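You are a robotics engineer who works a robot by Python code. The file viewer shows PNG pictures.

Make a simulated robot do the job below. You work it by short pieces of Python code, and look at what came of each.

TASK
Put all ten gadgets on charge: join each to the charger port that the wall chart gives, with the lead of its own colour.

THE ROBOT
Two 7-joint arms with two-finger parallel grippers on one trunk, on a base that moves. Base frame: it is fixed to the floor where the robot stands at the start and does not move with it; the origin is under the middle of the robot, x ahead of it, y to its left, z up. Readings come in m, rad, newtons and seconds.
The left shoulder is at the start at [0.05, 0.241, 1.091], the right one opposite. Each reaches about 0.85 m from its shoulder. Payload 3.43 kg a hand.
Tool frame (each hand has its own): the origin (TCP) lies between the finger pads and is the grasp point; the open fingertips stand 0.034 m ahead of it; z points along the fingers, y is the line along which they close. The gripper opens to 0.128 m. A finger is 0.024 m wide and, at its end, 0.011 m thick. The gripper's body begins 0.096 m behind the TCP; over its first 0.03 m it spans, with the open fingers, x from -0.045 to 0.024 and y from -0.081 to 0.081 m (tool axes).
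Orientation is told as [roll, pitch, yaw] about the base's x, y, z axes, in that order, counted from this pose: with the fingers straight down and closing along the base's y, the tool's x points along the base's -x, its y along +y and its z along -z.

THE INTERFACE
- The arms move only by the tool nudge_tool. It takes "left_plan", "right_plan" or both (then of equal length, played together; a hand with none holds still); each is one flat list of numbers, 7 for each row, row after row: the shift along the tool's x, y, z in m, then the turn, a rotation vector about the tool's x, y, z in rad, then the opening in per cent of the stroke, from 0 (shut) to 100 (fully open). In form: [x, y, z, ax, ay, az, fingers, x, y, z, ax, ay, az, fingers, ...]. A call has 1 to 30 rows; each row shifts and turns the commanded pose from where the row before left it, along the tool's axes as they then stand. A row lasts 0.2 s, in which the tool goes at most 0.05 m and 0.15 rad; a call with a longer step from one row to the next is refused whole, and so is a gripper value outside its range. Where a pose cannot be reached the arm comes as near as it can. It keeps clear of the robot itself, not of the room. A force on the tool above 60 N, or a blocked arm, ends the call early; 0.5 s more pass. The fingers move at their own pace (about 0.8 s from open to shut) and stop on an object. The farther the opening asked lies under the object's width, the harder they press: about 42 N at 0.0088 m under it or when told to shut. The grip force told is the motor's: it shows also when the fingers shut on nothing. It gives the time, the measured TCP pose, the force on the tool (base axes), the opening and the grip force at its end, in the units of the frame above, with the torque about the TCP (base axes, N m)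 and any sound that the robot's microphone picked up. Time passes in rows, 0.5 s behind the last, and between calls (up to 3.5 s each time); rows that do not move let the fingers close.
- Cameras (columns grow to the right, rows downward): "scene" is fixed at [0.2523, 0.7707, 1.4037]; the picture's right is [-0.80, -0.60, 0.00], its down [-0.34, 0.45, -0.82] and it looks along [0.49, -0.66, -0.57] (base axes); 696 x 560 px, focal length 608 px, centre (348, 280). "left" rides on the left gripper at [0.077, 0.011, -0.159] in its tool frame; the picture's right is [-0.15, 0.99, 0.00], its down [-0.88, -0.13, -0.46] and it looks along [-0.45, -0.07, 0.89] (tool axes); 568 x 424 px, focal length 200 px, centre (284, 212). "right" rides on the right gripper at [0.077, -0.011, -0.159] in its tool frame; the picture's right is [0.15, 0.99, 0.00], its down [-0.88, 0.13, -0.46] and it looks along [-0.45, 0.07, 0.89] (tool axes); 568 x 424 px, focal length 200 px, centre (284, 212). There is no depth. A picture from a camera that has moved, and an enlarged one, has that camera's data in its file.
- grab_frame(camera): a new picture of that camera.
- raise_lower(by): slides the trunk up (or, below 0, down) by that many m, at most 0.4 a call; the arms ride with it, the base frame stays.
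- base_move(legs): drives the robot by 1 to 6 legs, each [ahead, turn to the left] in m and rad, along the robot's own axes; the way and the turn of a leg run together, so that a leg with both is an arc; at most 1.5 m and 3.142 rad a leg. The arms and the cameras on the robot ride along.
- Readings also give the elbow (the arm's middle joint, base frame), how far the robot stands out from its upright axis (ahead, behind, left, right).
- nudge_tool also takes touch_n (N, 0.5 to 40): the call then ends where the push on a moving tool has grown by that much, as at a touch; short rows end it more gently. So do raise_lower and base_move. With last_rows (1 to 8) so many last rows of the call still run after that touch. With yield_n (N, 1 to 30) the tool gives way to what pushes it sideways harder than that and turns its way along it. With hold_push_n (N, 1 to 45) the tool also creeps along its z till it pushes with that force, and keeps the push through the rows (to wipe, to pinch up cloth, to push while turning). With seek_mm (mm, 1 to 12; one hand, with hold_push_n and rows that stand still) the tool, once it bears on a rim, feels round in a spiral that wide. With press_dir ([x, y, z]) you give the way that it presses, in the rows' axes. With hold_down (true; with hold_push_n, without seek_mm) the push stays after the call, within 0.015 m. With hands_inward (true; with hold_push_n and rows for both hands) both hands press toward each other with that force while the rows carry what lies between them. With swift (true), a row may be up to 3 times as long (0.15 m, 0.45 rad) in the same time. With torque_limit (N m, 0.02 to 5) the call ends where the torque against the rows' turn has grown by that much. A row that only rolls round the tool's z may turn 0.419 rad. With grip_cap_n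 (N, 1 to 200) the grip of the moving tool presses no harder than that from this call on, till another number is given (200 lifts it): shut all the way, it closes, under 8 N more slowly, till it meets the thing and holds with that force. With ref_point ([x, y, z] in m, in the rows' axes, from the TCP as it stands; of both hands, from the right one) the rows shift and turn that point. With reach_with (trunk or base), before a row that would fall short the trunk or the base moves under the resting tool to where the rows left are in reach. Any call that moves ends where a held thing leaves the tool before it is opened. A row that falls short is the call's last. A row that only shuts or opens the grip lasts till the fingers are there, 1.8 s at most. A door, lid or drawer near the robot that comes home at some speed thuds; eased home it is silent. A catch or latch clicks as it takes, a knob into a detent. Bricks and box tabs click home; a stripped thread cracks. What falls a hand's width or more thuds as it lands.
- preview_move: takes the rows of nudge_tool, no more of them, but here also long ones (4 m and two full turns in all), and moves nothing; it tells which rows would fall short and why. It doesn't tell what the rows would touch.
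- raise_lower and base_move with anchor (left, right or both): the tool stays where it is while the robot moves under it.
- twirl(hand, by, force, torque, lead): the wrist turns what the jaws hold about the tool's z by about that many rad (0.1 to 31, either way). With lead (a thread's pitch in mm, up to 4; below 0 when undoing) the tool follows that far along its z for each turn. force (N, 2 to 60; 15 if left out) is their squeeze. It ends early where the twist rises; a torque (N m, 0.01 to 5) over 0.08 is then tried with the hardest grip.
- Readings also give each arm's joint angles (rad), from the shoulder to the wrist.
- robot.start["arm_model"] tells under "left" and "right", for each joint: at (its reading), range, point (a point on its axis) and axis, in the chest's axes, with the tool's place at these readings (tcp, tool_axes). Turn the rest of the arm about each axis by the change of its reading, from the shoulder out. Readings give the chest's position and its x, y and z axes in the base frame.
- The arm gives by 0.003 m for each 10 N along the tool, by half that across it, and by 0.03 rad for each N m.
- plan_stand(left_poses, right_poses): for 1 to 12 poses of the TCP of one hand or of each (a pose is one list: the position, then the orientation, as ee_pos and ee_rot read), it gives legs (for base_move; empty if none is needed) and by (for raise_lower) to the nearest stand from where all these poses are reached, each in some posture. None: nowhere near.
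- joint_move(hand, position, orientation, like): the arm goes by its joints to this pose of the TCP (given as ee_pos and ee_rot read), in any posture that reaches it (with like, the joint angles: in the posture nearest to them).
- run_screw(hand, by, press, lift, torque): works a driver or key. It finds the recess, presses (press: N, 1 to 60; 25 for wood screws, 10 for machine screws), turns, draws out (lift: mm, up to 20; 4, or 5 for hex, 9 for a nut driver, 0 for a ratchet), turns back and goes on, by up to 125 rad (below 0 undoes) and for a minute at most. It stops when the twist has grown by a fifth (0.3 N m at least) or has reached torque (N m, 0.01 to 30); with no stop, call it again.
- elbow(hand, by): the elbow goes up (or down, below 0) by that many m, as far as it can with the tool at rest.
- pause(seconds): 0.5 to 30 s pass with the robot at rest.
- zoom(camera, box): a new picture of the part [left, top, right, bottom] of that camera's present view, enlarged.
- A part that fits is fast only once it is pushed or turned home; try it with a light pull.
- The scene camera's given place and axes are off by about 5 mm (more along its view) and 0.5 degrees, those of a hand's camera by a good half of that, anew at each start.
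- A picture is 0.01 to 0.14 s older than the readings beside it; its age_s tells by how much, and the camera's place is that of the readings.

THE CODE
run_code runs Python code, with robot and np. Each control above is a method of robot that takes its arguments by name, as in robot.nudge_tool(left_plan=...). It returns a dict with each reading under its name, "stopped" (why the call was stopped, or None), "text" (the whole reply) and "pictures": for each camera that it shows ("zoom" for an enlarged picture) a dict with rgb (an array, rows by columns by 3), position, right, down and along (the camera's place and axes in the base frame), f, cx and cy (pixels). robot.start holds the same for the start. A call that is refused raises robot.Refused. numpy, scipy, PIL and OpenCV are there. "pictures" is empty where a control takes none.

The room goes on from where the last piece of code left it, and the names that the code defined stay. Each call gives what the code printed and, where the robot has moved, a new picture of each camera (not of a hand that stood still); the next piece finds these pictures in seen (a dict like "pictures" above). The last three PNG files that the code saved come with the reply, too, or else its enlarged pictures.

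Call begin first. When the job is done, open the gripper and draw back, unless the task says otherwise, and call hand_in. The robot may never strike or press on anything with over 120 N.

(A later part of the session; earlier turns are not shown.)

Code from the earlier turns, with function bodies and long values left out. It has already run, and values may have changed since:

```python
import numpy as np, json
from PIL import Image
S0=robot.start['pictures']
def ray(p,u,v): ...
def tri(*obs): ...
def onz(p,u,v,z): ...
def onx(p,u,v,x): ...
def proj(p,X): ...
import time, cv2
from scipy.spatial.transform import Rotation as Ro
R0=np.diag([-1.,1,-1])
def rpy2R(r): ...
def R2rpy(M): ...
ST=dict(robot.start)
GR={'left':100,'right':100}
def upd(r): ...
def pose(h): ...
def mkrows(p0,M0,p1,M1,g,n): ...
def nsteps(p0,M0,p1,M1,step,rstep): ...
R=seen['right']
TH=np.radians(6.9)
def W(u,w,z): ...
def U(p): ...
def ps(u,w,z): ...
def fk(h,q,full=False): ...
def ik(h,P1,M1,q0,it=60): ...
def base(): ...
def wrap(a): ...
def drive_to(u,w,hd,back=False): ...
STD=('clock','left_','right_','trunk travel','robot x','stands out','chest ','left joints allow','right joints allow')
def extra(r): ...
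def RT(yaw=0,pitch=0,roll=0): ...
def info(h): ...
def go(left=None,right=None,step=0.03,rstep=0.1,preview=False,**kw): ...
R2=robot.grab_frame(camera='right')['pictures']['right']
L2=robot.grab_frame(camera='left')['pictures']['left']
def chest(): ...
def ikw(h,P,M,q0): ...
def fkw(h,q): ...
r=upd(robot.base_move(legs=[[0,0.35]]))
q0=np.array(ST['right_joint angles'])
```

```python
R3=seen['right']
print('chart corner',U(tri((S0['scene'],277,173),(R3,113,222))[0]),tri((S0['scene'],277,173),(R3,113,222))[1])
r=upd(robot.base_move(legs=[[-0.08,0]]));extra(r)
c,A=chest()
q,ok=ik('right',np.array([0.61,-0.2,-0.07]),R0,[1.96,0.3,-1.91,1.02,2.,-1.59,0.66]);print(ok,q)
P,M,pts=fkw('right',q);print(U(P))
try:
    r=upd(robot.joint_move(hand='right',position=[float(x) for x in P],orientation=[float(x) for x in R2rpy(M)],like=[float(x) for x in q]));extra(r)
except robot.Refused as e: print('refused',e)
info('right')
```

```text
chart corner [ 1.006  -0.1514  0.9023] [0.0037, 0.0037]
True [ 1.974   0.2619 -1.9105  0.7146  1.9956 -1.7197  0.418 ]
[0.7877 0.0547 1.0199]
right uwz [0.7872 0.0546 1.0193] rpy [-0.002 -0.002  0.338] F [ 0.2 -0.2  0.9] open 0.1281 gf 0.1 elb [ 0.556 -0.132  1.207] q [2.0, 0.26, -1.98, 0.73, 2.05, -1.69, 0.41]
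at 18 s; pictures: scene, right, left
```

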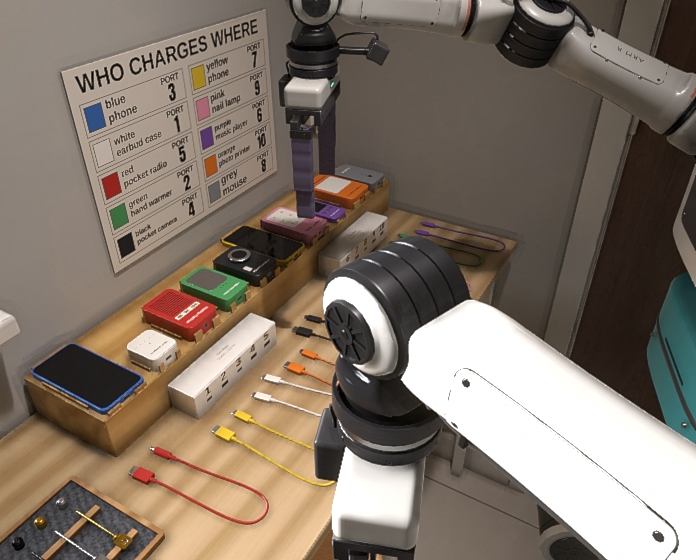

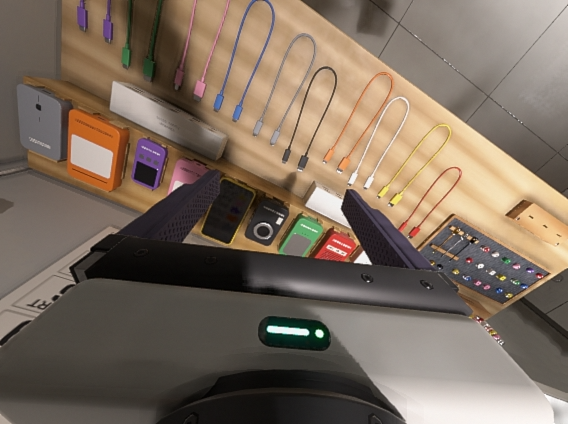

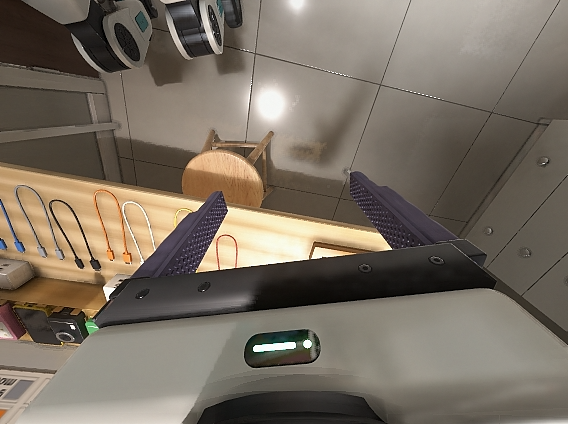

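```python
c,A=chest()
go(right=(c+A@np.array([0.52,-0.12,-0.12]),A@R0))
info('right')
r=upd(robot.base_move(legs=[[0.14,0],[0,float(TH-base()[2])]]));extra(r)
print(U(np.r_[base()[:2],0]),base()[2]-TH,ST['stands out'])
info('right');info('left')
```

```text
right uwz [0.6761 0.1006 0.9699] rpy [-0.005 -0.002  0.341] F [-0.4 -0.1 -0.4] open 0.1281 gf 0.0 elb [ 0.553 -0.173  1.226] q [2.08, 0.37, -1.99, 1.37, 2.07, -1.47, 0.87]
  >> stops so far: 1
  >> stopped in leg 1: the robot was blocked (base on something outside, ahead, 0.04 m up); the commanded pose is now the measured one
[0.2682 0.0851 0.    ] 0.3325722816123913 [0.568, 0.28, 0.573, 0.409]
right uwz [0.797  0.142  0.9689] rpy [-0.001 -0.002  0.337] F [-0.5  1.2  0.1] open 0.1281 gf 0.0 elb [ 0.676 -0.131  1.225] q [2.08, 0.37, -1.99, 1.36, 2.07, -1.47, 0.87]
left uwz [0.5698 0.544  0.9692] rpy [ 0.    -0.001  0.342] F [0.1 0.9 0.9] open 0.1281 gf 0.1 elb [0.278 0.624 1.17 ] q [2.13, 1.08, -1.92, 1.78, -1.29, 1.66, -2.46]
at 27 s; pictures: scene, right, left
```

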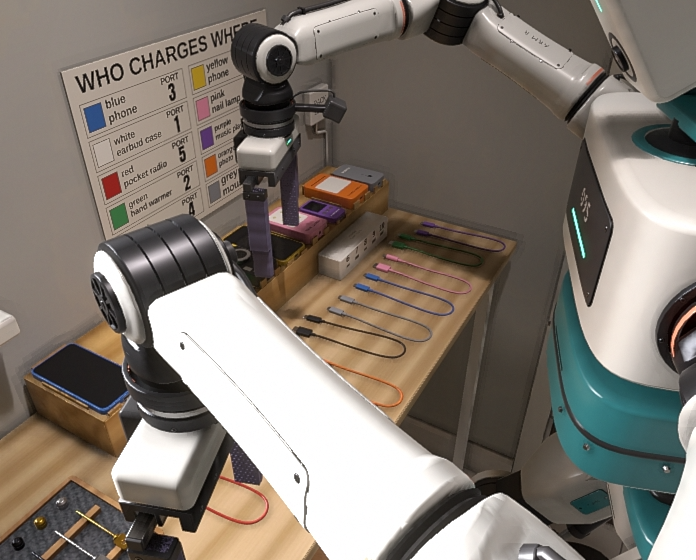

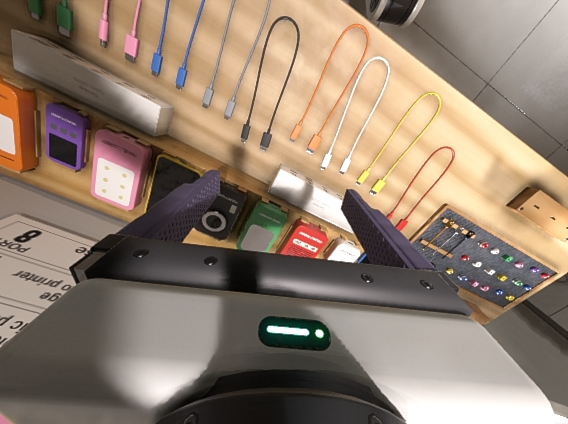

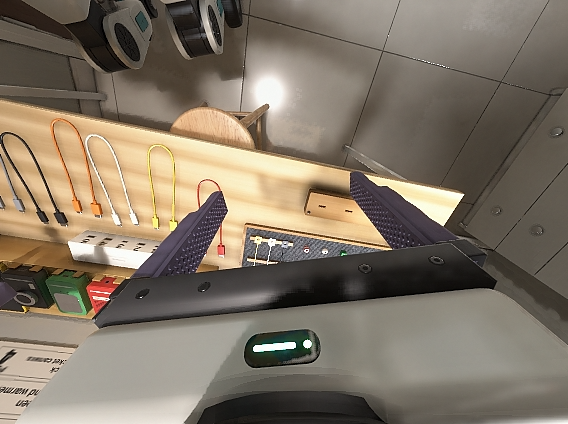

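```python
L4=seen['left']
print('stool foot now',onz(L4,268,105,0),'before (0.4276,0.4931)')
r=upd(robot.base_move(legs=[[-0.03,0],[0,float(TH-base()[2])]]));extra(r)
print(U(np.r_[base()[:2],0]),base()[2]-TH,ST['stands out'])
info('right');info('left')
```

```text
stool foot now [0.4296 0.5019 0.    ] before (0.4276,0.4931)
  >> stops so far: 1
[0.2379 0.0742 0.    ] 0.00457228161239126 [0.568, 0.28, 0.573, 0.408]
right uwz [ 0.7599 -0.0436  0.97  ] rpy [-0.002 -0.001  0.005] F [-1.1  0.4 -0.4] open 0.1281 gf 0.1 elb [ 0.55  -0.258  1.226] q [2.07, 0.37, -1.99, 1.36, 2.07, -1.47, 0.86]
left uwz [0.6764 0.4112 0.9684] rpy [0.    0.001 0.01 ] F [-0.7  0.6 -0.4] open 0.1281 gf 0.0 elb [0.427 0.578 1.172] q [2.13, 1.08, -1.92, 1.78, -1.29, 1.67, -2.46]
at 29 s; pictures: scene, right, left
```

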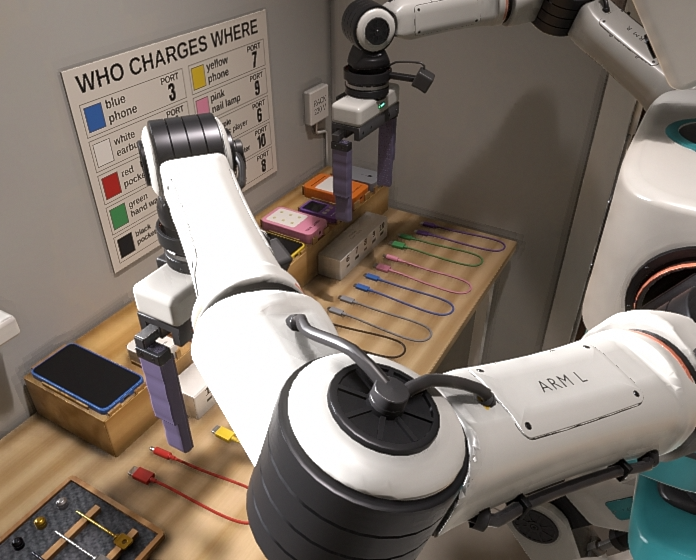

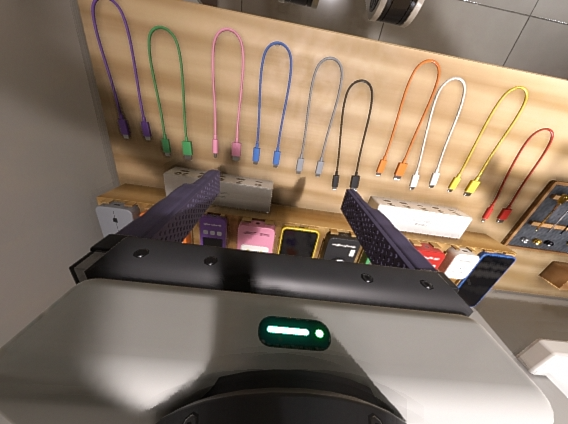

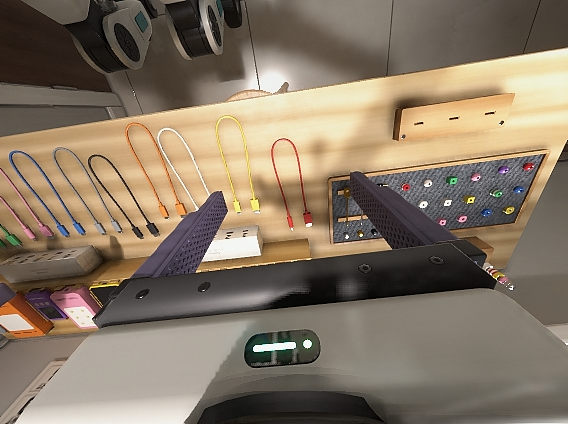

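```python
VIEWS=[]
def cam(h): return robot.grab_frame(camera=h)['pictures'][h]
def zoom(h,box): return robot.zoom(camera=h,box=[int(round(b)) for b in box])['pictures']['zoom']
def save(img,name): Image.fromarray(np.asarray(img).astype(np.uint8)).save(name)
go(left=(W(0.72,0.25,0.88),RT(pitch=-0.45)))
info('left')
p=cam('left');print({k:v for k,v in p.items() if k!='rgb'})
P,M=pose('left');print(M.T@(p['position']-P),M.T@p['right'],M.T@p['down'],M.T@p['along'])
z=zoom('left',[190,90,380,232]);print({k:v for k,v in z.items() if k!='rgb'},z['rgb'].shape)
```

```text
>> stops so far: 1
left uwz [0.717  0.2505 0.8806] rpy [-0.002 -0.45  -0.003] F [0.4 1.1 0.1] open 0.1281 gf 0.0 elb [0.506 0.523 1.163] q [1.92, 0.79, -1.96, 2.12, -1.89, 1.22, -1.75]
{'position': array([0.5428, 0.3305, 0.9899]), 'right': array([0.013 , 0.998 , 0.0613]), 'down': array([ 0.6046, -0.0567,  0.7945]), 'along': array([ 0.7965,  0.0268, -0.6041]), 'f': 200.4, 'cx': 284.0, 'cy': 212.0, 'age_s': 0.048}
[ 0.0771  0.0116 -0.1587] [-0.1432  0.9897 -0.0009] [-0.8803 -0.1278 -0.4568] [-0.4524 -0.0646  0.8895]
{'position': array([0.5428, 0.3305, 0.9899]), 'right': array([0.013 , 0.998 , 0.0613]), 'down': array([ 0.6046, -0.0567,  0.7945]), 'along': array([ 0.7965,  0.0268, -0.6041]), 'f': 598.3, 'cx': 281.0, 'cy': 364.3, 'age_s': 0.048} (424, 568, 3)
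at 31 s; pictures: scene, left, 039_zoom.png
```

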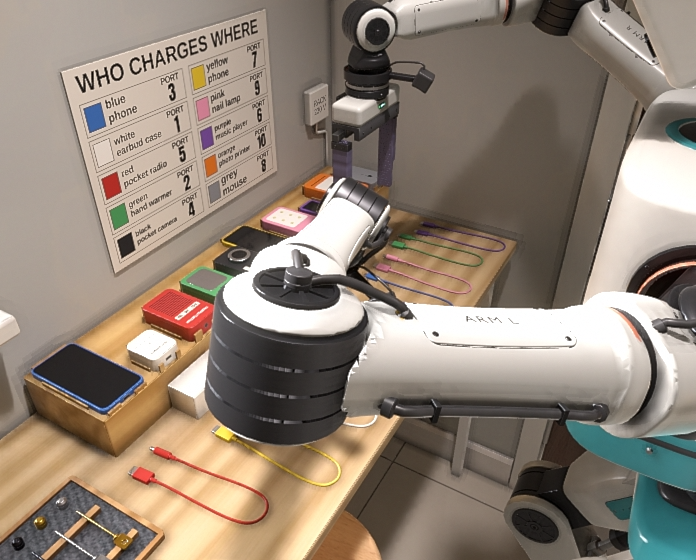

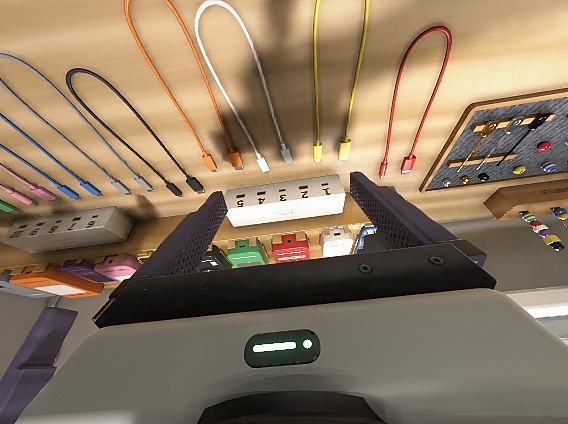

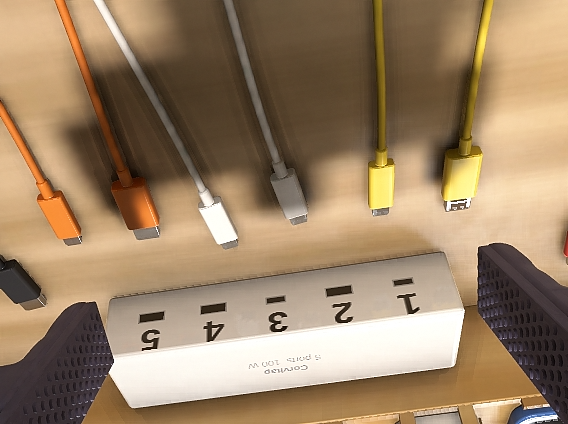

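```python
r=robot.grab_frame(camera='left');print(r.keys());print(r['text'])
z=zoom('left',[300,125,372,179])
z=zoom('left',[195,135,267,189])
z=zoom('left',[228,165,338,235])
```

```text
dict_keys(['stopped', 'text', 'taken', 'pictures'])
taken
at 31 s; pictures: 042_zoom.png, 043_zoom.png, 044_zoom.png
```

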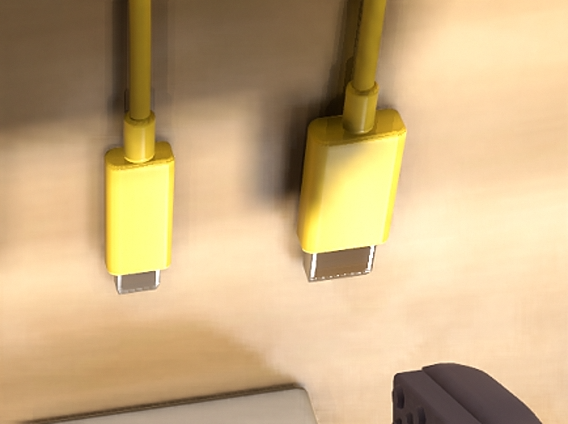

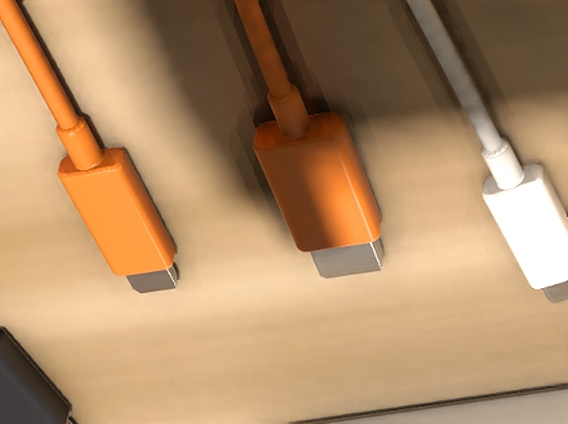

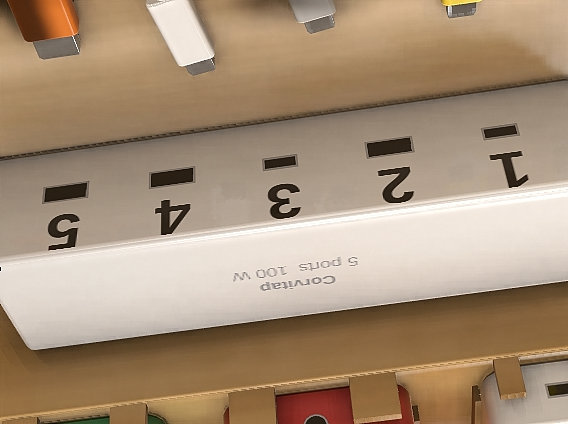

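```python
def mosaic(h,box=(0,0,568,265),s=4):
    tw,th=568//s,424//s
    x0,y0,x1,y1=[int(b) for b in box]
    x0=max(0,x0);y0=max(0,y0);x1=min(568,x1);y1=min(424,y1)
    nx=int(np.ceil((x1-x0)/tw));ny=int(np.ceil((y1-y0)/th))
    x0=min(x0,568-nx*tw);y0=min(y0,424-ny*th)
    rows=[];first=None
    for j in range(ny):
        row=[]
        for i in range(nx):
            z=zoom(h,[x0+i*tw,y0+j*th,x0+(i+1)*tw,y0+(j+1)*th])
            if first is None: first=z
            row.append(z['rgb'])
        rows.append(np.hstack(row))
    p=dict(first);p['rgb']=np.vstack(rows);p['hand']=h
    return p
t=time.time();m=mosaic('left',(142,53,426,265));print(time.time()-t,m['rgb'].shape,m['f'],m['cx'],m['cy'])
save(m['rgb'],'m.png')
VL=[m]
```

```text
3.9684102535247803 (848, 1136, 3) 801.4 568.0 636.0
at 31 s; pictures: m.png
```

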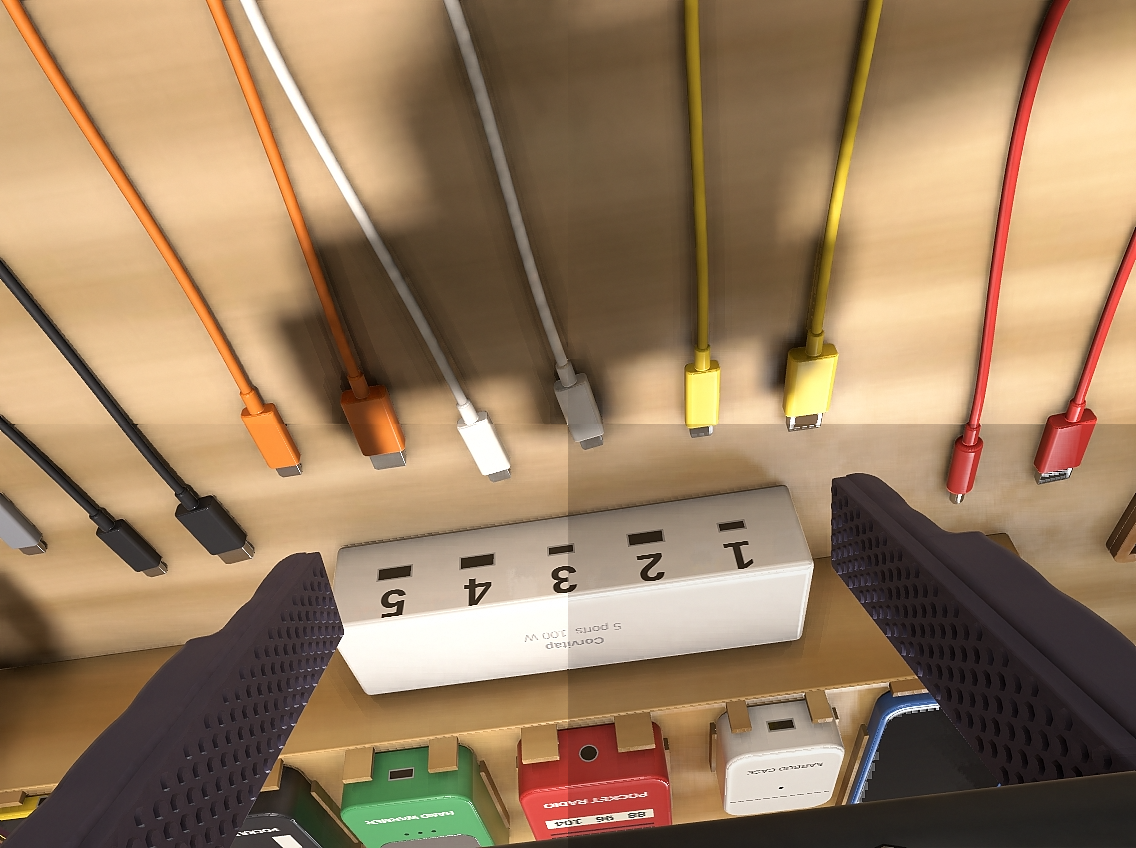

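```python
Sc=S0['scene']
for nm,a,b in (('p1',(732,526),(209.5,399.5)),('p5',(395,573),(267,343.5)),('top corner',(812,562),(193,398)),('earbud',(780,724),(168.7,358)),('radio',(588,753),(206.3,325.5)),('warmer',(401,774),(239.7,298.5))):
    X,e=tri((m,*a),(Sc,*b));print(nm,U(X),e)
```

```text
p1 [0.8067 0.3072 0.7822] [0.0063, 0.0063]
p5 [0.8031 0.1769 0.7872] [0.0076, 0.0076]
top corner [0.8102 0.332  0.8036] [0.0075, 0.0075]
earbud [0.8635 0.316  0.8384] [0.0076, 0.0076]
radio [0.8636 0.2391 0.841 ] [0.0079, 0.0079]
warmer [0.8657 0.1609 0.8389] [0.0082, 0.0082]
at 31 s; pictures: none, as the robot has not moved
```

```python
def mosaic_at(h,pts,s=4,margin=14):
    p=cam(h);uv=np.array([proj(p,X) for X in pts])
    lo=uv.min(0)-margin;hi=uv.max(0)+margin
    return mosaic(h,(lo[0],lo[1],hi[0],hi[1]),s)
PT1=[W(0.807,0.307,0.775),W(0.805,0.177,0.775),W(0.865,0.316,0.835),W(0.865,0.16,0.835)]
def settle(): return upd(robot.pause(seconds=0.5))
for (u,w,z,yaw,pit,rol) in [(0.76,0.25,0.87,0.45,-0.25,0),(0.76,0.25,0.87,-0.45,-0.25,0),(0.77,0.24,0.86,0,-0.85,0),(0.81,0.24,0.93,0,-0.4,0),(0.80,0.24,0.90,0,0,0),(0.79,0.16,0.91,0,-0.35,-0.35),(0.79,0.33,0.91,0,-0.35,0.35)]:
    go(left=(W(u,w,z),RT(yaw,pit,rol)));settle();info('left')
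    VL.append(mosaic_at('left',PT1))
ims=[cv2.resize(v['rgb'],None,fx=0.5,fy=0.5,interpolation=cv2.INTER_AREA) for v in VL]
def sheet(ims,nc):
    H=max(i.shape[0] for i in ims);Wd=max(i.shape[1] for i in ims);nr=-(-len(ims)//nc)
    o=np.zeros((nr*H,nc*Wd,3),np.uint8)
    for k,i in enumerate(ims): o[k//nc*H:k//nc*H+i.shape[0],k%nc*Wd:k%nc*Wd+i.shape[1]]=i
    return o
save(sheet(ims,3),'m.png')
```

```text
>> stops so far: 1
left uwz [0.7599 0.25   0.8702] rpy [ 0.002 -0.251  0.455] F [ 0.8  0.2 -0.3] open 0.1281 gf 0.1 elb [0.545 0.472 1.16 ] q [1.85, 0.58, -1.92, 1.71, -1.62, 1.35, -1.57]
  >> stops so far: 1
left uwz [0.7632 0.2498 0.8717] rpy [-0.002 -0.249 -0.451] F [-0.2 -0.9  0. ] open 0.1281 gf 0.0 elb [0.526 0.507 1.146] q [1.81, 0.73, -1.86, 1.74, -1.54, 1.2, -2.59]
  >> stops so far: 1
left uwz [0.7677 0.2378 0.8585] rpy [ 0.002 -0.848 -0.004] F [-0.9  0.9 -0.5] open 0.1281 gf 0.1 elb [0.524 0.516 1.105] q [1.67, 0.76, -1.95, 2.16, -2.58, 1.25, -1.45]
  >> stops so far: 1
left uwz [0.81   0.2401 0.929 ] rpy [-0.004 -0.401  0.005] F [ 0.1 -0.   0.4] open 0.1281 gf 0.0 elb [0.537 0.48  1.162] q [1.87, 0.63, -1.8, 1.67, -1.69, 1.29, -2.08]
  >> stops so far: 1
left uwz [0.8003 0.2418 0.9002] rpy [ 0.002 -0.004 -0.004] F [ 0.  -0.7  1. ] open 0.1281 gf 0.1 elb [0.566 0.433 1.143] q [1.77, 0.45, -1.76, 1.24, -1.37, 1.53, -2.38]
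  >> stops so far: 1
left uwz [0.7898 0.16   0.9098] rpy [-0.345 -0.347  0.003] F [0.2 1.1 0.3] open 0.1281 gf 0.0 elb [0.543 0.486 1.128] q [1.73, 0.65, -1.69, 1.7, -1.57, 1.06, -2.13]
  >> stops so far: 1
left uwz [0.7906 0.3318 0.9115] rpy [ 0.345 -0.351 -0.   ] F [-0.5  0.1 -0.2] open 0.1281 gf 0.1 elb [0.535 0.488 1.171] q [1.9, 0.65, -1.93, 1.7, -1.8, 1.51, -2.04]
at 47 s; pictures: scene, left, m.png
```

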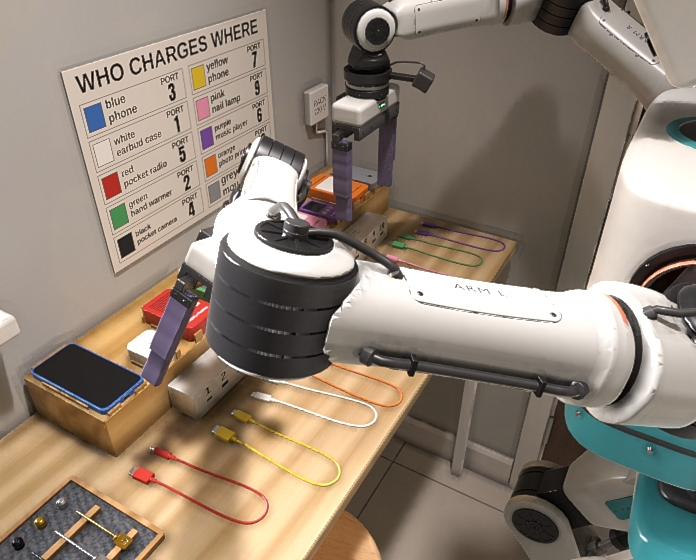

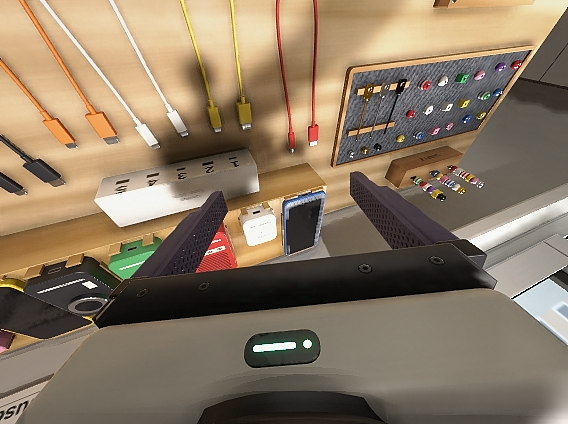

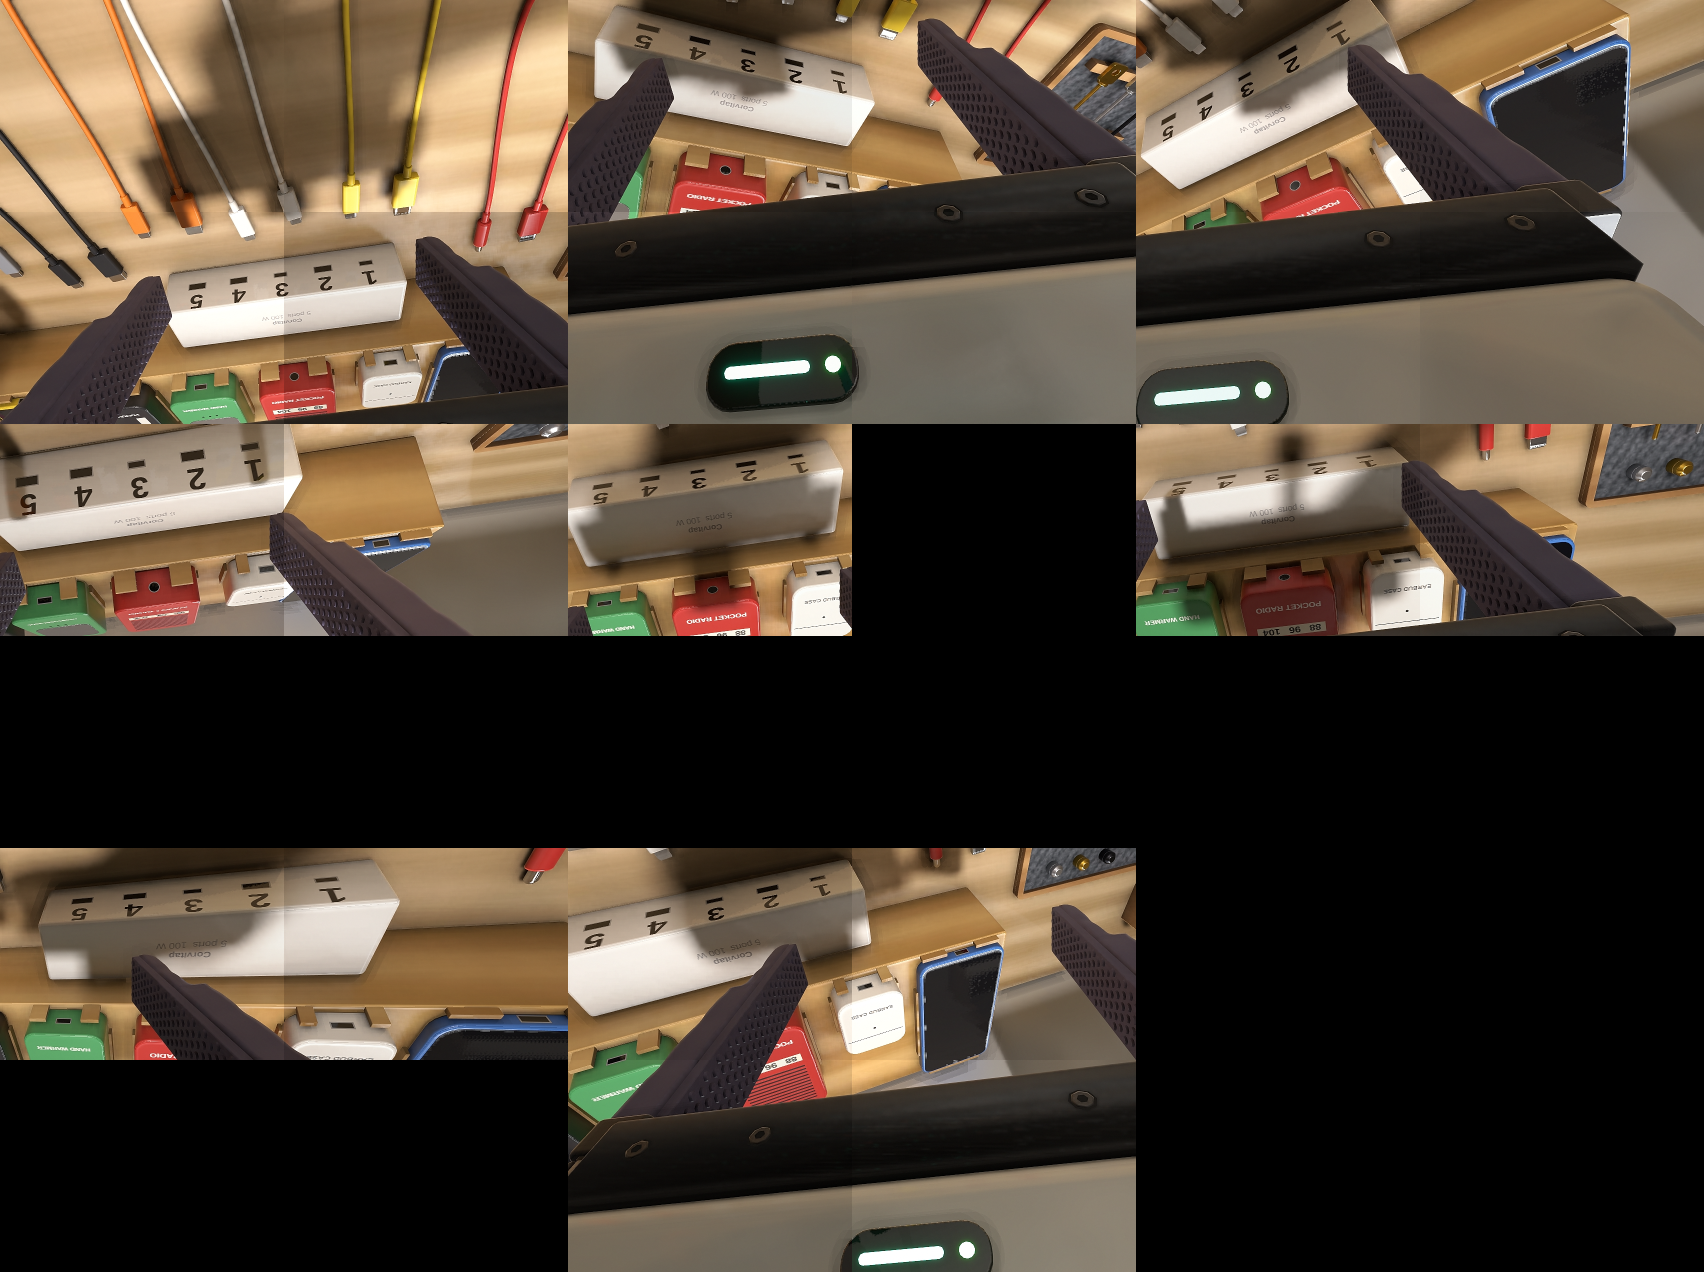

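```python
PP={}
PP['p1']=tri((VL[0],732,526),(VL[3],500,46),(VL[7],500,56));PP['p5']=tri((VL[0],395,573),(VL[3],54,114),(VL[1],156,50))
PP['green']=tri((VL[0],401,774),(VL[3],90,352),(VL[7],98,420));PP['white']=tri((VL[0],780,724),(VL[3],534,288),(VL[7],600,276))
PP['red']=tri((VL[0],588,753),(VL[3],308,326),(VL[1],314,340));PP['blue']=tri((VL[3],762,238),(VL[7],790,206),(VL[2],826,126))
for k in PP: print(k,U(PP[k][0]),PP[k][1])
PP={k:v[0] for k,v in PP.items()}
for i in(2,3,4): PP['p%d'%i]=PP['p1']+(PP['p5']-PP['p1'])*(i-1)/4
EU=W(1,0,0);EW=W(0,1,0);EZ=np.array([0,0,1.])
def projN(p,X):
    d=X-np.array(p['position']);z=d@np.array(p['along'])
    return np.stack([p['cx']+p['f']*(d@np.array(p['right']))/z,p['cy']+p['f']*(d@np.array(p['down']))/z],-1)
def rect(p,C,ex,ey,nx,ny,res):
    a=(np.arange(nx)-(nx-1)/2)*res;b=(np.arange(ny)-(ny-1)/2)*res
    X=C+a[None,:,None]*ex+b[:,None,None]*ey
    uv=(projN(p,X)-0.5).astype(np.float32)
    return cv2.remap(p['rgb'],uv[...,0],uv[...,1],cv2.INTER_CUBIC,borderValue=(255,0,255))
def detport(p,C,res=0.0002,nx=130,ny=80):
    im=rect(p,C,-EW,-EZ,nx,ny,res);g=im.astype(float).max(2)
    gs=cv2.GaussianBlur(g,(0,0),2.5)
    yy,xx=np.mgrid[:ny,:nx];d=np.hypot((xx-nx/2)/1.3,yy-ny/2)
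    sc=gs+np.maximum(0,d-10)*6;j,i=np.unravel_index(sc.argmin(),sc.shape)
    lo=gs[j,i];hi=np.median(g);th=lo+0.4*(hi-lo)
    n,lab,st,cen=cv2.connectedComponentsWithStats((cv2.GaussianBlur(g,(0,0),0.8)<th).astype(np.uint8),connectivity=4)
    k=lab[j,i]
    if k==0: return im,None,None
    x,y=cen[k];X=C-EW*(x-(nx-1)/2)*res-EZ*(y-(ny-1)/2)*res
    o=im.copy();cs,_=cv2.findContours((lab==k).astype(np.uint8),cv2.RETR_EXTERNAL,cv2.CHAIN_APPROX_NONE);cv2.drawContours(o,cs,-1,(0,255,0),1)
    return o,proj(p,X),(st[k,2]*res*1e3,st[k,3]*res*1e3,st[k,4]/(st[k,2]*st[k,3]))
names=['p1','p2','p3','p4','p5','blue','white','red','green']
ims=[];OBS={}
for vi,v in enumerate(VL):
    for n in names:
        o,uv,sz=detport(v,PP[n]);OBS[vi,n]=(uv,sz)
        if sz: cv2.putText(o,'%.1f %.1f %.2f'%sz,(2,76),0,0.38,(255,255,0),1)
        ims.append(o)
save(sheet(ims,len(names)),'m.png')
```

```text
p1 [0.81   0.31   0.7697] [0.0007, 0.0006, 0.0005]
p5 [0.8103 0.1729 0.7686] [0.0023, 0.0013, 0.0034]
green [0.8665 0.1635 0.8301] [0.0008, 0.0006, 0.0009]
white [0.8703 0.3216 0.8267] [0.0005, 0.0005, 0.0009]
red [0.8667 0.2414 0.8305] [0.0011, 0.0003, 0.0014]
blue [0.869  0.4001 0.8204] [0.0009, 0.0009, 0.0001]
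at 47 s; pictures: m.png
```

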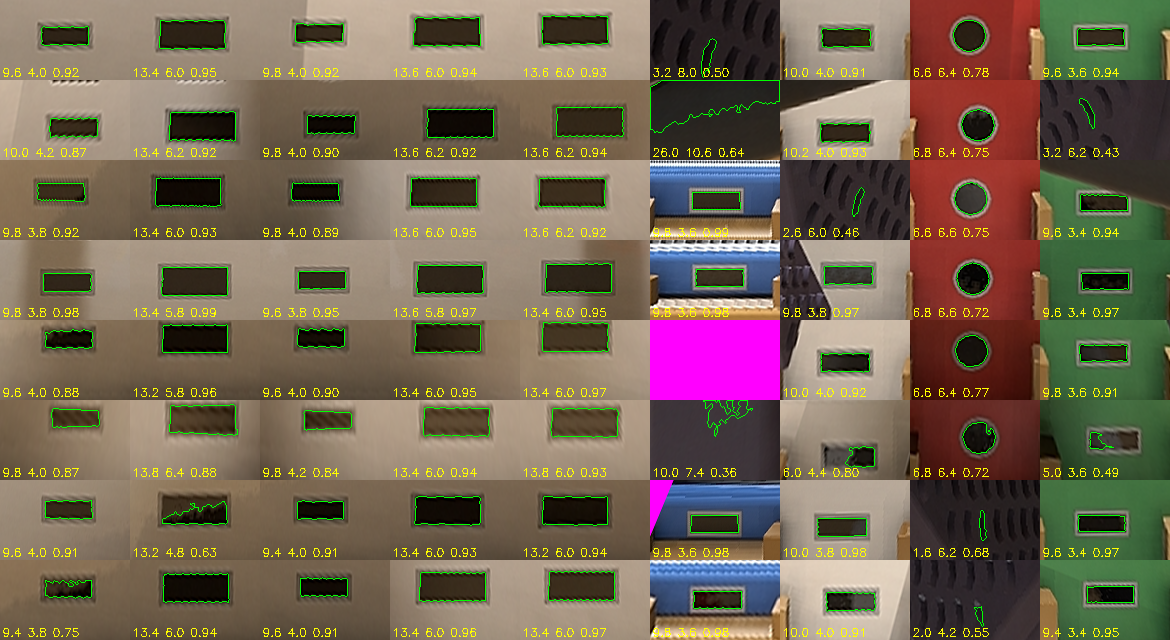

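```python
from scipy.optimize import least_squares
def good(n,sz):
    if sz is None: return False
    a,b,f=sz
    if n in('red','pink'): return 6<a<7.2 and 6<b<7.2 and f>0.73
    return f>0.84 and ((9.2<a<10.4 and 3.2<b<4.4) or (13<a<14 and 5.5<b<6.5))
def camR(p):
    M=np.array([p['right'],p['down'],p['along']]).T
    u,s,vt=np.linalg.svd(M);return u@vt
def adj(p,x):
    M=camR(p);q=dict(p);q['position']=np.array(p['position'])+M@x[:3]
    M2=M@Ro.from_rotvec(x[3:6]).as_matrix();q['right'],q['down'],q['along']=M2.T
    return q
def bundle(views,obs,PP,sp=0.0005,sr=0.002,cal0=None):
    ks=[k for k in obs if good(k[1],obs[k][1])];ns=sorted({k[1] for k in ks});nv=len(views)
    hs=['left','right']
    x0=np.r_[np.zeros(12),np.zeros(6*nv),np.concatenate([PP[n] for n in ns])]
    def f(x):
        vs=[adj(adj(v,x[6*hs.index(v['hand']):][:6]),x[12+6*i:18+6*i]) for i,v in enumerate(views)]
        P=x[12+6*nv:].reshape(-1,3)
        r=[(proj(vs[i],P[ns.index(n)])-obs[i,n][0])/0.4 for i,n in ks]
        pr=(x[12:12+6*nv].reshape(-1,6)/np.r_[[sp]*3,[sr]*3]).ravel()
        return np.r_[np.concatenate(r),pr,x[:12]/np.tile(np.r_[[0.003]*3,[0.005]*3],2)]
    s=least_squares(f,x0,x_scale=1e-3,loss='soft_l1',f_scale=2)
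    x=s.x;cov=np.linalg.inv(s.jac.T@s.jac);sd=np.sqrt(np.diag(cov))
    print('rms px',np.sqrt(np.mean(f(x)[:2*len(ks)]**2))*0.4)
    print('cal',x[:12]*1e3,'\nsd',sd[:12]*1e3);print('per view rms',np.sqrt((x[12:12+6*nv].reshape(-1,6)**2).mean(0))*1e3)
    P=x[12+6*nv:].reshape(-1,3)
    for i,n in enumerate(ns): print(n,U(P[i]),sd[12+6*nv+3*i:][:3]*1e3)
    return {'left':x[:6],'right':x[6:12]},{n:P[i] for i,n in enumerate(ns)},x[12:12+6*nv].reshape(-1,6)
CAL,P1,dv=bundle(VL,OBS,PP)
print(dv*1e3)
```

```text
rms px 0.15971452083724447
cal [-2.9734  1.1271  1.0126 -4.0723  3.6625  1.0064  0.     -0.      0.      0.      0.     -0.    ] 
sd [0.8085 0.9463 0.9864 2.5628 2.5887 2.6753 3.     3.     3.     5.     5.     5.    ]
per view rms [0.3019 0.2737 0.2585 1.4344 1.1979 0.6988]
blue [0.8682 0.396  0.8234] [1.0545 1.2634 1.1775]
green [0.8672 0.1616 0.8321] [1.0207 1.0034 1.0946]
p1 [0.8135 0.3077 0.7698] [0.8634 1.0042 1.2166]
p2 [0.8135 0.2736 0.7698] [0.8545 0.9596 1.2061]
p3 [0.8134 0.2397 0.7699] [0.8536 0.9441 1.2057]
p4 [0.8133 0.2056 0.7699] [0.8653 0.9584 1.2155]
p5 [0.8132 0.1716 0.77  ] [0.8875 1.0011 1.2335]
red [0.8675 0.2396 0.8329] [0.9814 0.9294 1.0621]
white [0.8678 0.3178 0.8307] [0.9788 1.0206 1.076 ]
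[[-0.273  -0.1612 -0.479   0.6916 -1.529   1.1886]
 [ 0.1788  0.4332 -0.0721 -1.993   0.591   0.8854]
 [ 0.3677  0.3776  0.1199 -2.3476  0.3026 -0.5992]
 [-0.0228 -0.0029  0.1826 -0.9288  0.5885 -0.7546]
 [-0.1703 -0.465  -0.2141  1.9117 -0.9765  0.6029]
 [ 0.4687 -0.1626  0.2576  0.5194  2.3907 -0.3139]
 [-0.4662  0.0155 -0.137  -0.0543 -1.1796 -0.4291]
 [-0.1445  0.0088  0.3479  1.3074  0.5429 -0.3672]]
at 47 s; pictures: none, as the robot has not moved
```

```python
STD=STD+('stops so far',)
def calp(p,h=None):
    h=h or p['hand'];q=adj(p,CAL[h]);q['hand']=h;return q
def ortho(p,u0,u1,w0,w1,z,res,grid=0.05):
    nx=int((w1-w0)/res);ny=int((u1-u0)/res)
    im=rect(p,W((u0+u1)/2,(w0+w1)/2,z),-EW,-EU,nx,ny,res).copy()
    if grid:
        for w in np.arange(np.ceil(w0/grid),np.floor(w1/grid)+1)*grid:
            x=int(round((nx-1)/2-(w-(w0+w1)/2)/res));cv2.line(im,(x,0),(x,8),(255,0,0),1);cv2.line(im,(x,ny-8),(x,ny),(255,0,0),1);cv2.putText(im,'%.2f'%w,(x-16,20),0,0.4,(255,0,0),1)
        for u in np.arange(np.ceil(u0/grid),np.floor(u1/grid)+1)*grid:
            y=int(round((ny-1)/2-(u-(u0+u1)/2)/res));cv2.line(im,(0,y),(8,y),(255,0,0),1);cv2.putText(im,'%.2f'%u,(10,y+4),0,0.4,(255,0,0),1)
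    return im
go(left=(W(0.74,0.42,0.95),RT()))
go(right=(W(0.82,0.0,0.97),RT()));settle();info('right')
mr=mosaic('right',(0,0,568,265),2)
save(ortho(mr,0.54,0.88,-0.42,0.52,0.753,0.0006),'m.png')
o,d=ray(Sc,333,100);t=(1.006-U(o)[0])/U(d)[0];print('corner by scene',U(o+t*d))
save(mr['rgb'],'m2.png')
```

```text
right uwz [0.8217 0.0001 0.9695] rpy [0.    0.    0.003] F [-0.4 -0.2  0.2] open 0.1281 gf 0.0 elb [ 0.579 -0.183  1.2  ] q [1.95, 0.11, -1.95, 0.88, 2.06, -1.56, 0.7]
corner by scene [ 1.006  -0.3596  0.9886]
at 50 s; pictures: scene, right, left, m.png, m2.png
```

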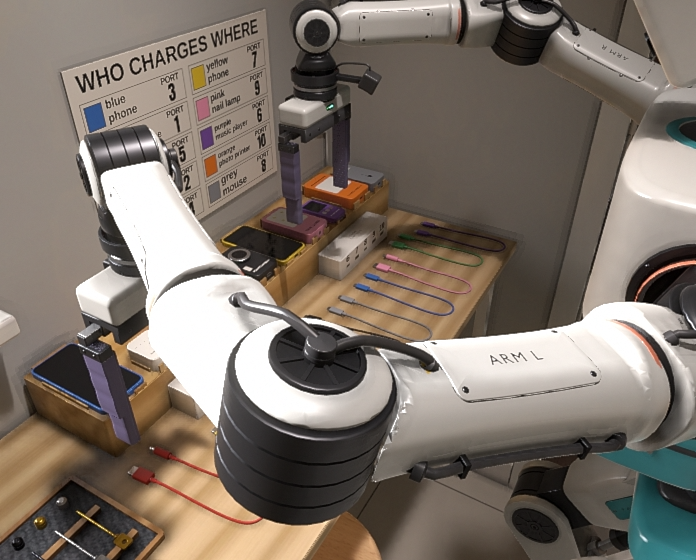

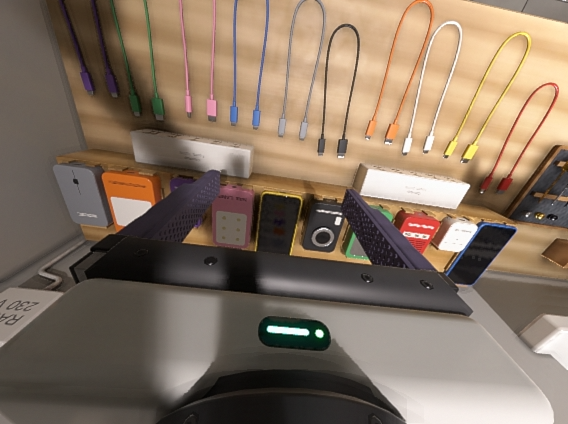

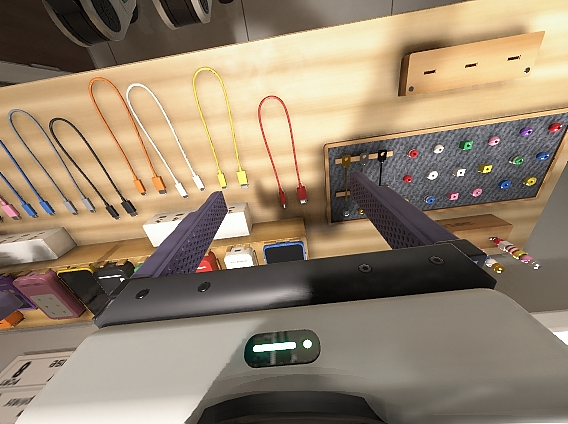

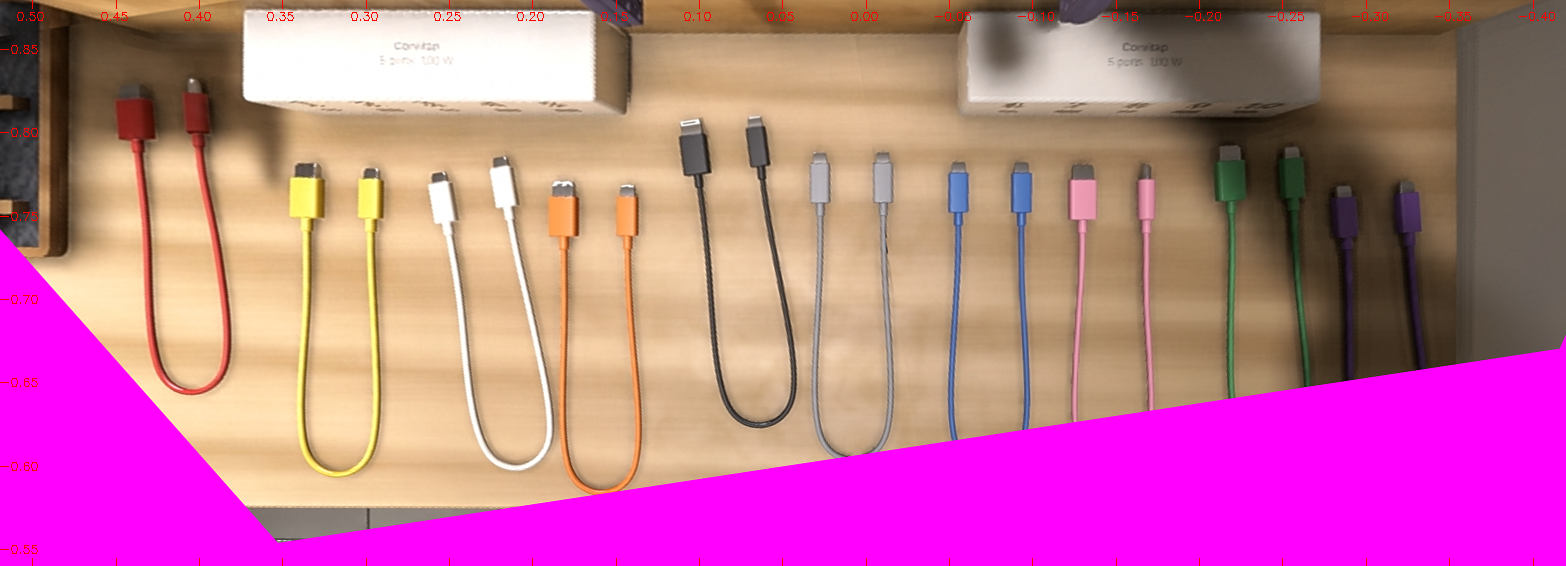

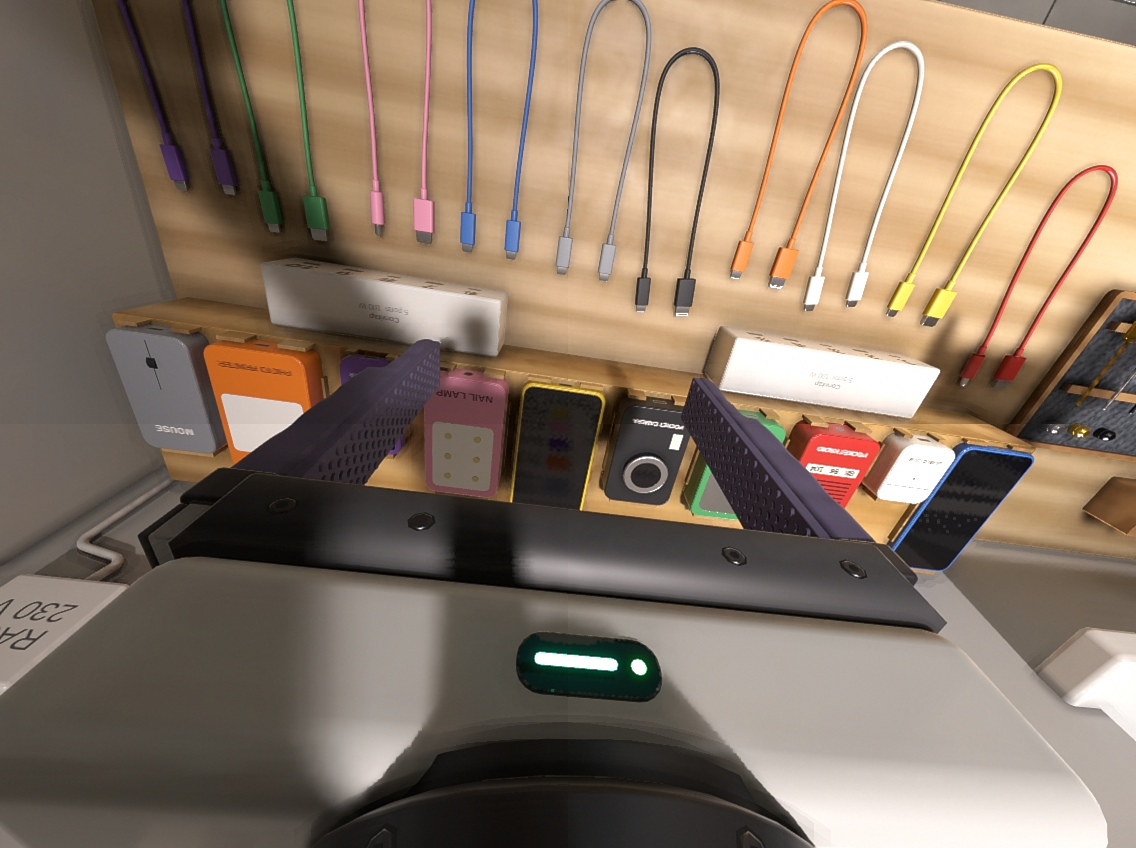

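```python
def shoulder(h):
    c,A=chest();return c+A@np.array([0.05,0.241 if h=='left' else -0.241,0])
def elbow_pred(h,P,M):
    S=shoulder(h);p0,M0=pose(h);W0=p0-0.236*M0[:,2];E0=np.array(ST[h+'_elbow'])
    def frame(Wr):
        a=(Wr-S)/np.linalg.norm(Wr-S);s=np.cross(a,EZ);s/=np.linalg.norm(s);return a,s,np.cross(s,a)
    a,s,up=frame(W0);ang=np.arctan2((E0-S)@up,(E0-S)@s)
    Wr=P-0.236*M[:,2];d=np.linalg.norm(Wr-S);a,s,up=frame(Wr)
    x=(0.311**2-0.301**2+d*d)/(2*d);r=np.sqrt(max(0,0.311**2-x*x))
    return d,U(S+a*x+r*(np.cos(ang)*s+np.sin(ang)*up))[1],U(S+a*x+r*s)[1]
def gor(P,M,**kw):
    d,e,worst=elbow_pred('right',P,M)
    if e<-0.295: print('REFUSED by my guard',d,e,worst);return None
    return go(right=(P,M),**kw)
r=upd(robot.base_move(legs=[[-0.13,0]]));extra(r);info('right')
for k,n in enumerate(['blue','white','red','green','black','yellow','pink','purple','orange','grey']):
    if k>3: PP[n]=W(0.8677,0.396-0.0782*k,0.83)
PP['yellow'][2]=0.8234;PP['purple'][2]=0.826
for i in range(5): PP['p%d'%(6+i)]=W(0.8134,-0.0833-0.034*i,0.77)
PP.update(P1)
VR=[]
poses=[(0.75,-0.02,0.89,0,-0.3,0,['p6','p8','black','yellow','pink']),(0.77,-0.14,0.89,0,-0.4,0,['p6','p10','pink','orange','grey']),(0.80,-0.18,0.90,0,-0.65,0,['p6','p10','pink','orange','grey']),
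 (0.77,-0.12,0.90,0.45,-0.3,0,['p6','p10','yellow','purple']),(0.77,-0.12,0.90,-0.45,-0.3,0,['p6','p10','purple','grey']),(0.78,-0.02,0.90,0,-0.6,0.3,['p6','p4','black','yellow','pink']),(0.76,-0.17,0.93,0,-0.25,-0.3,['p6','p10','pink','grey'])]
for (u,w,z,yaw,pit,rol,pts) in poses:
    print(elbow_pred('right',W(u,w,z),RT(yaw,pit,rol)))
```

```text
right uwz [0.6868 0.0005 0.9717] rpy [-0.001 -0.007  0.009] F [-1.  -0.8  0.6] open 0.1281 gf 0.1 elb [ 0.45  -0.18   1.201] q [1.95, 0.11, -1.95, 0.89, 2.06, -1.56, 0.7]
(np.float64(0.5444657787760606), np.float64(-0.2136583487414576), np.float64(-0.22687493666170536))
(np.float64(0.5222824614487951), np.float64(-0.2964970564722768), np.float64(-0.31288911997703844))
(np.float64(0.5005649278617522), np.float64(-0.33185432433989925), np.float64(-0.3500706582953866))
(np.float64(0.5516973013397206), np.float64(-0.2777075884083745), np.float64(-0.29131028953280647))
(np.float64(0.5569414615584166), np.float64(-0.24103990862406163), np.float64(-0.2535803095590523))
(np.float64(0.5020812548738832), np.float64(-0.28262449323815864), np.float64(-0.3006809429259919))
(np.float64(0.5544520789822327), np.float64(-0.24934969622967762), np.float64(-0.2619568928807331))
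at 51 s; pictures: scene, right, left
```

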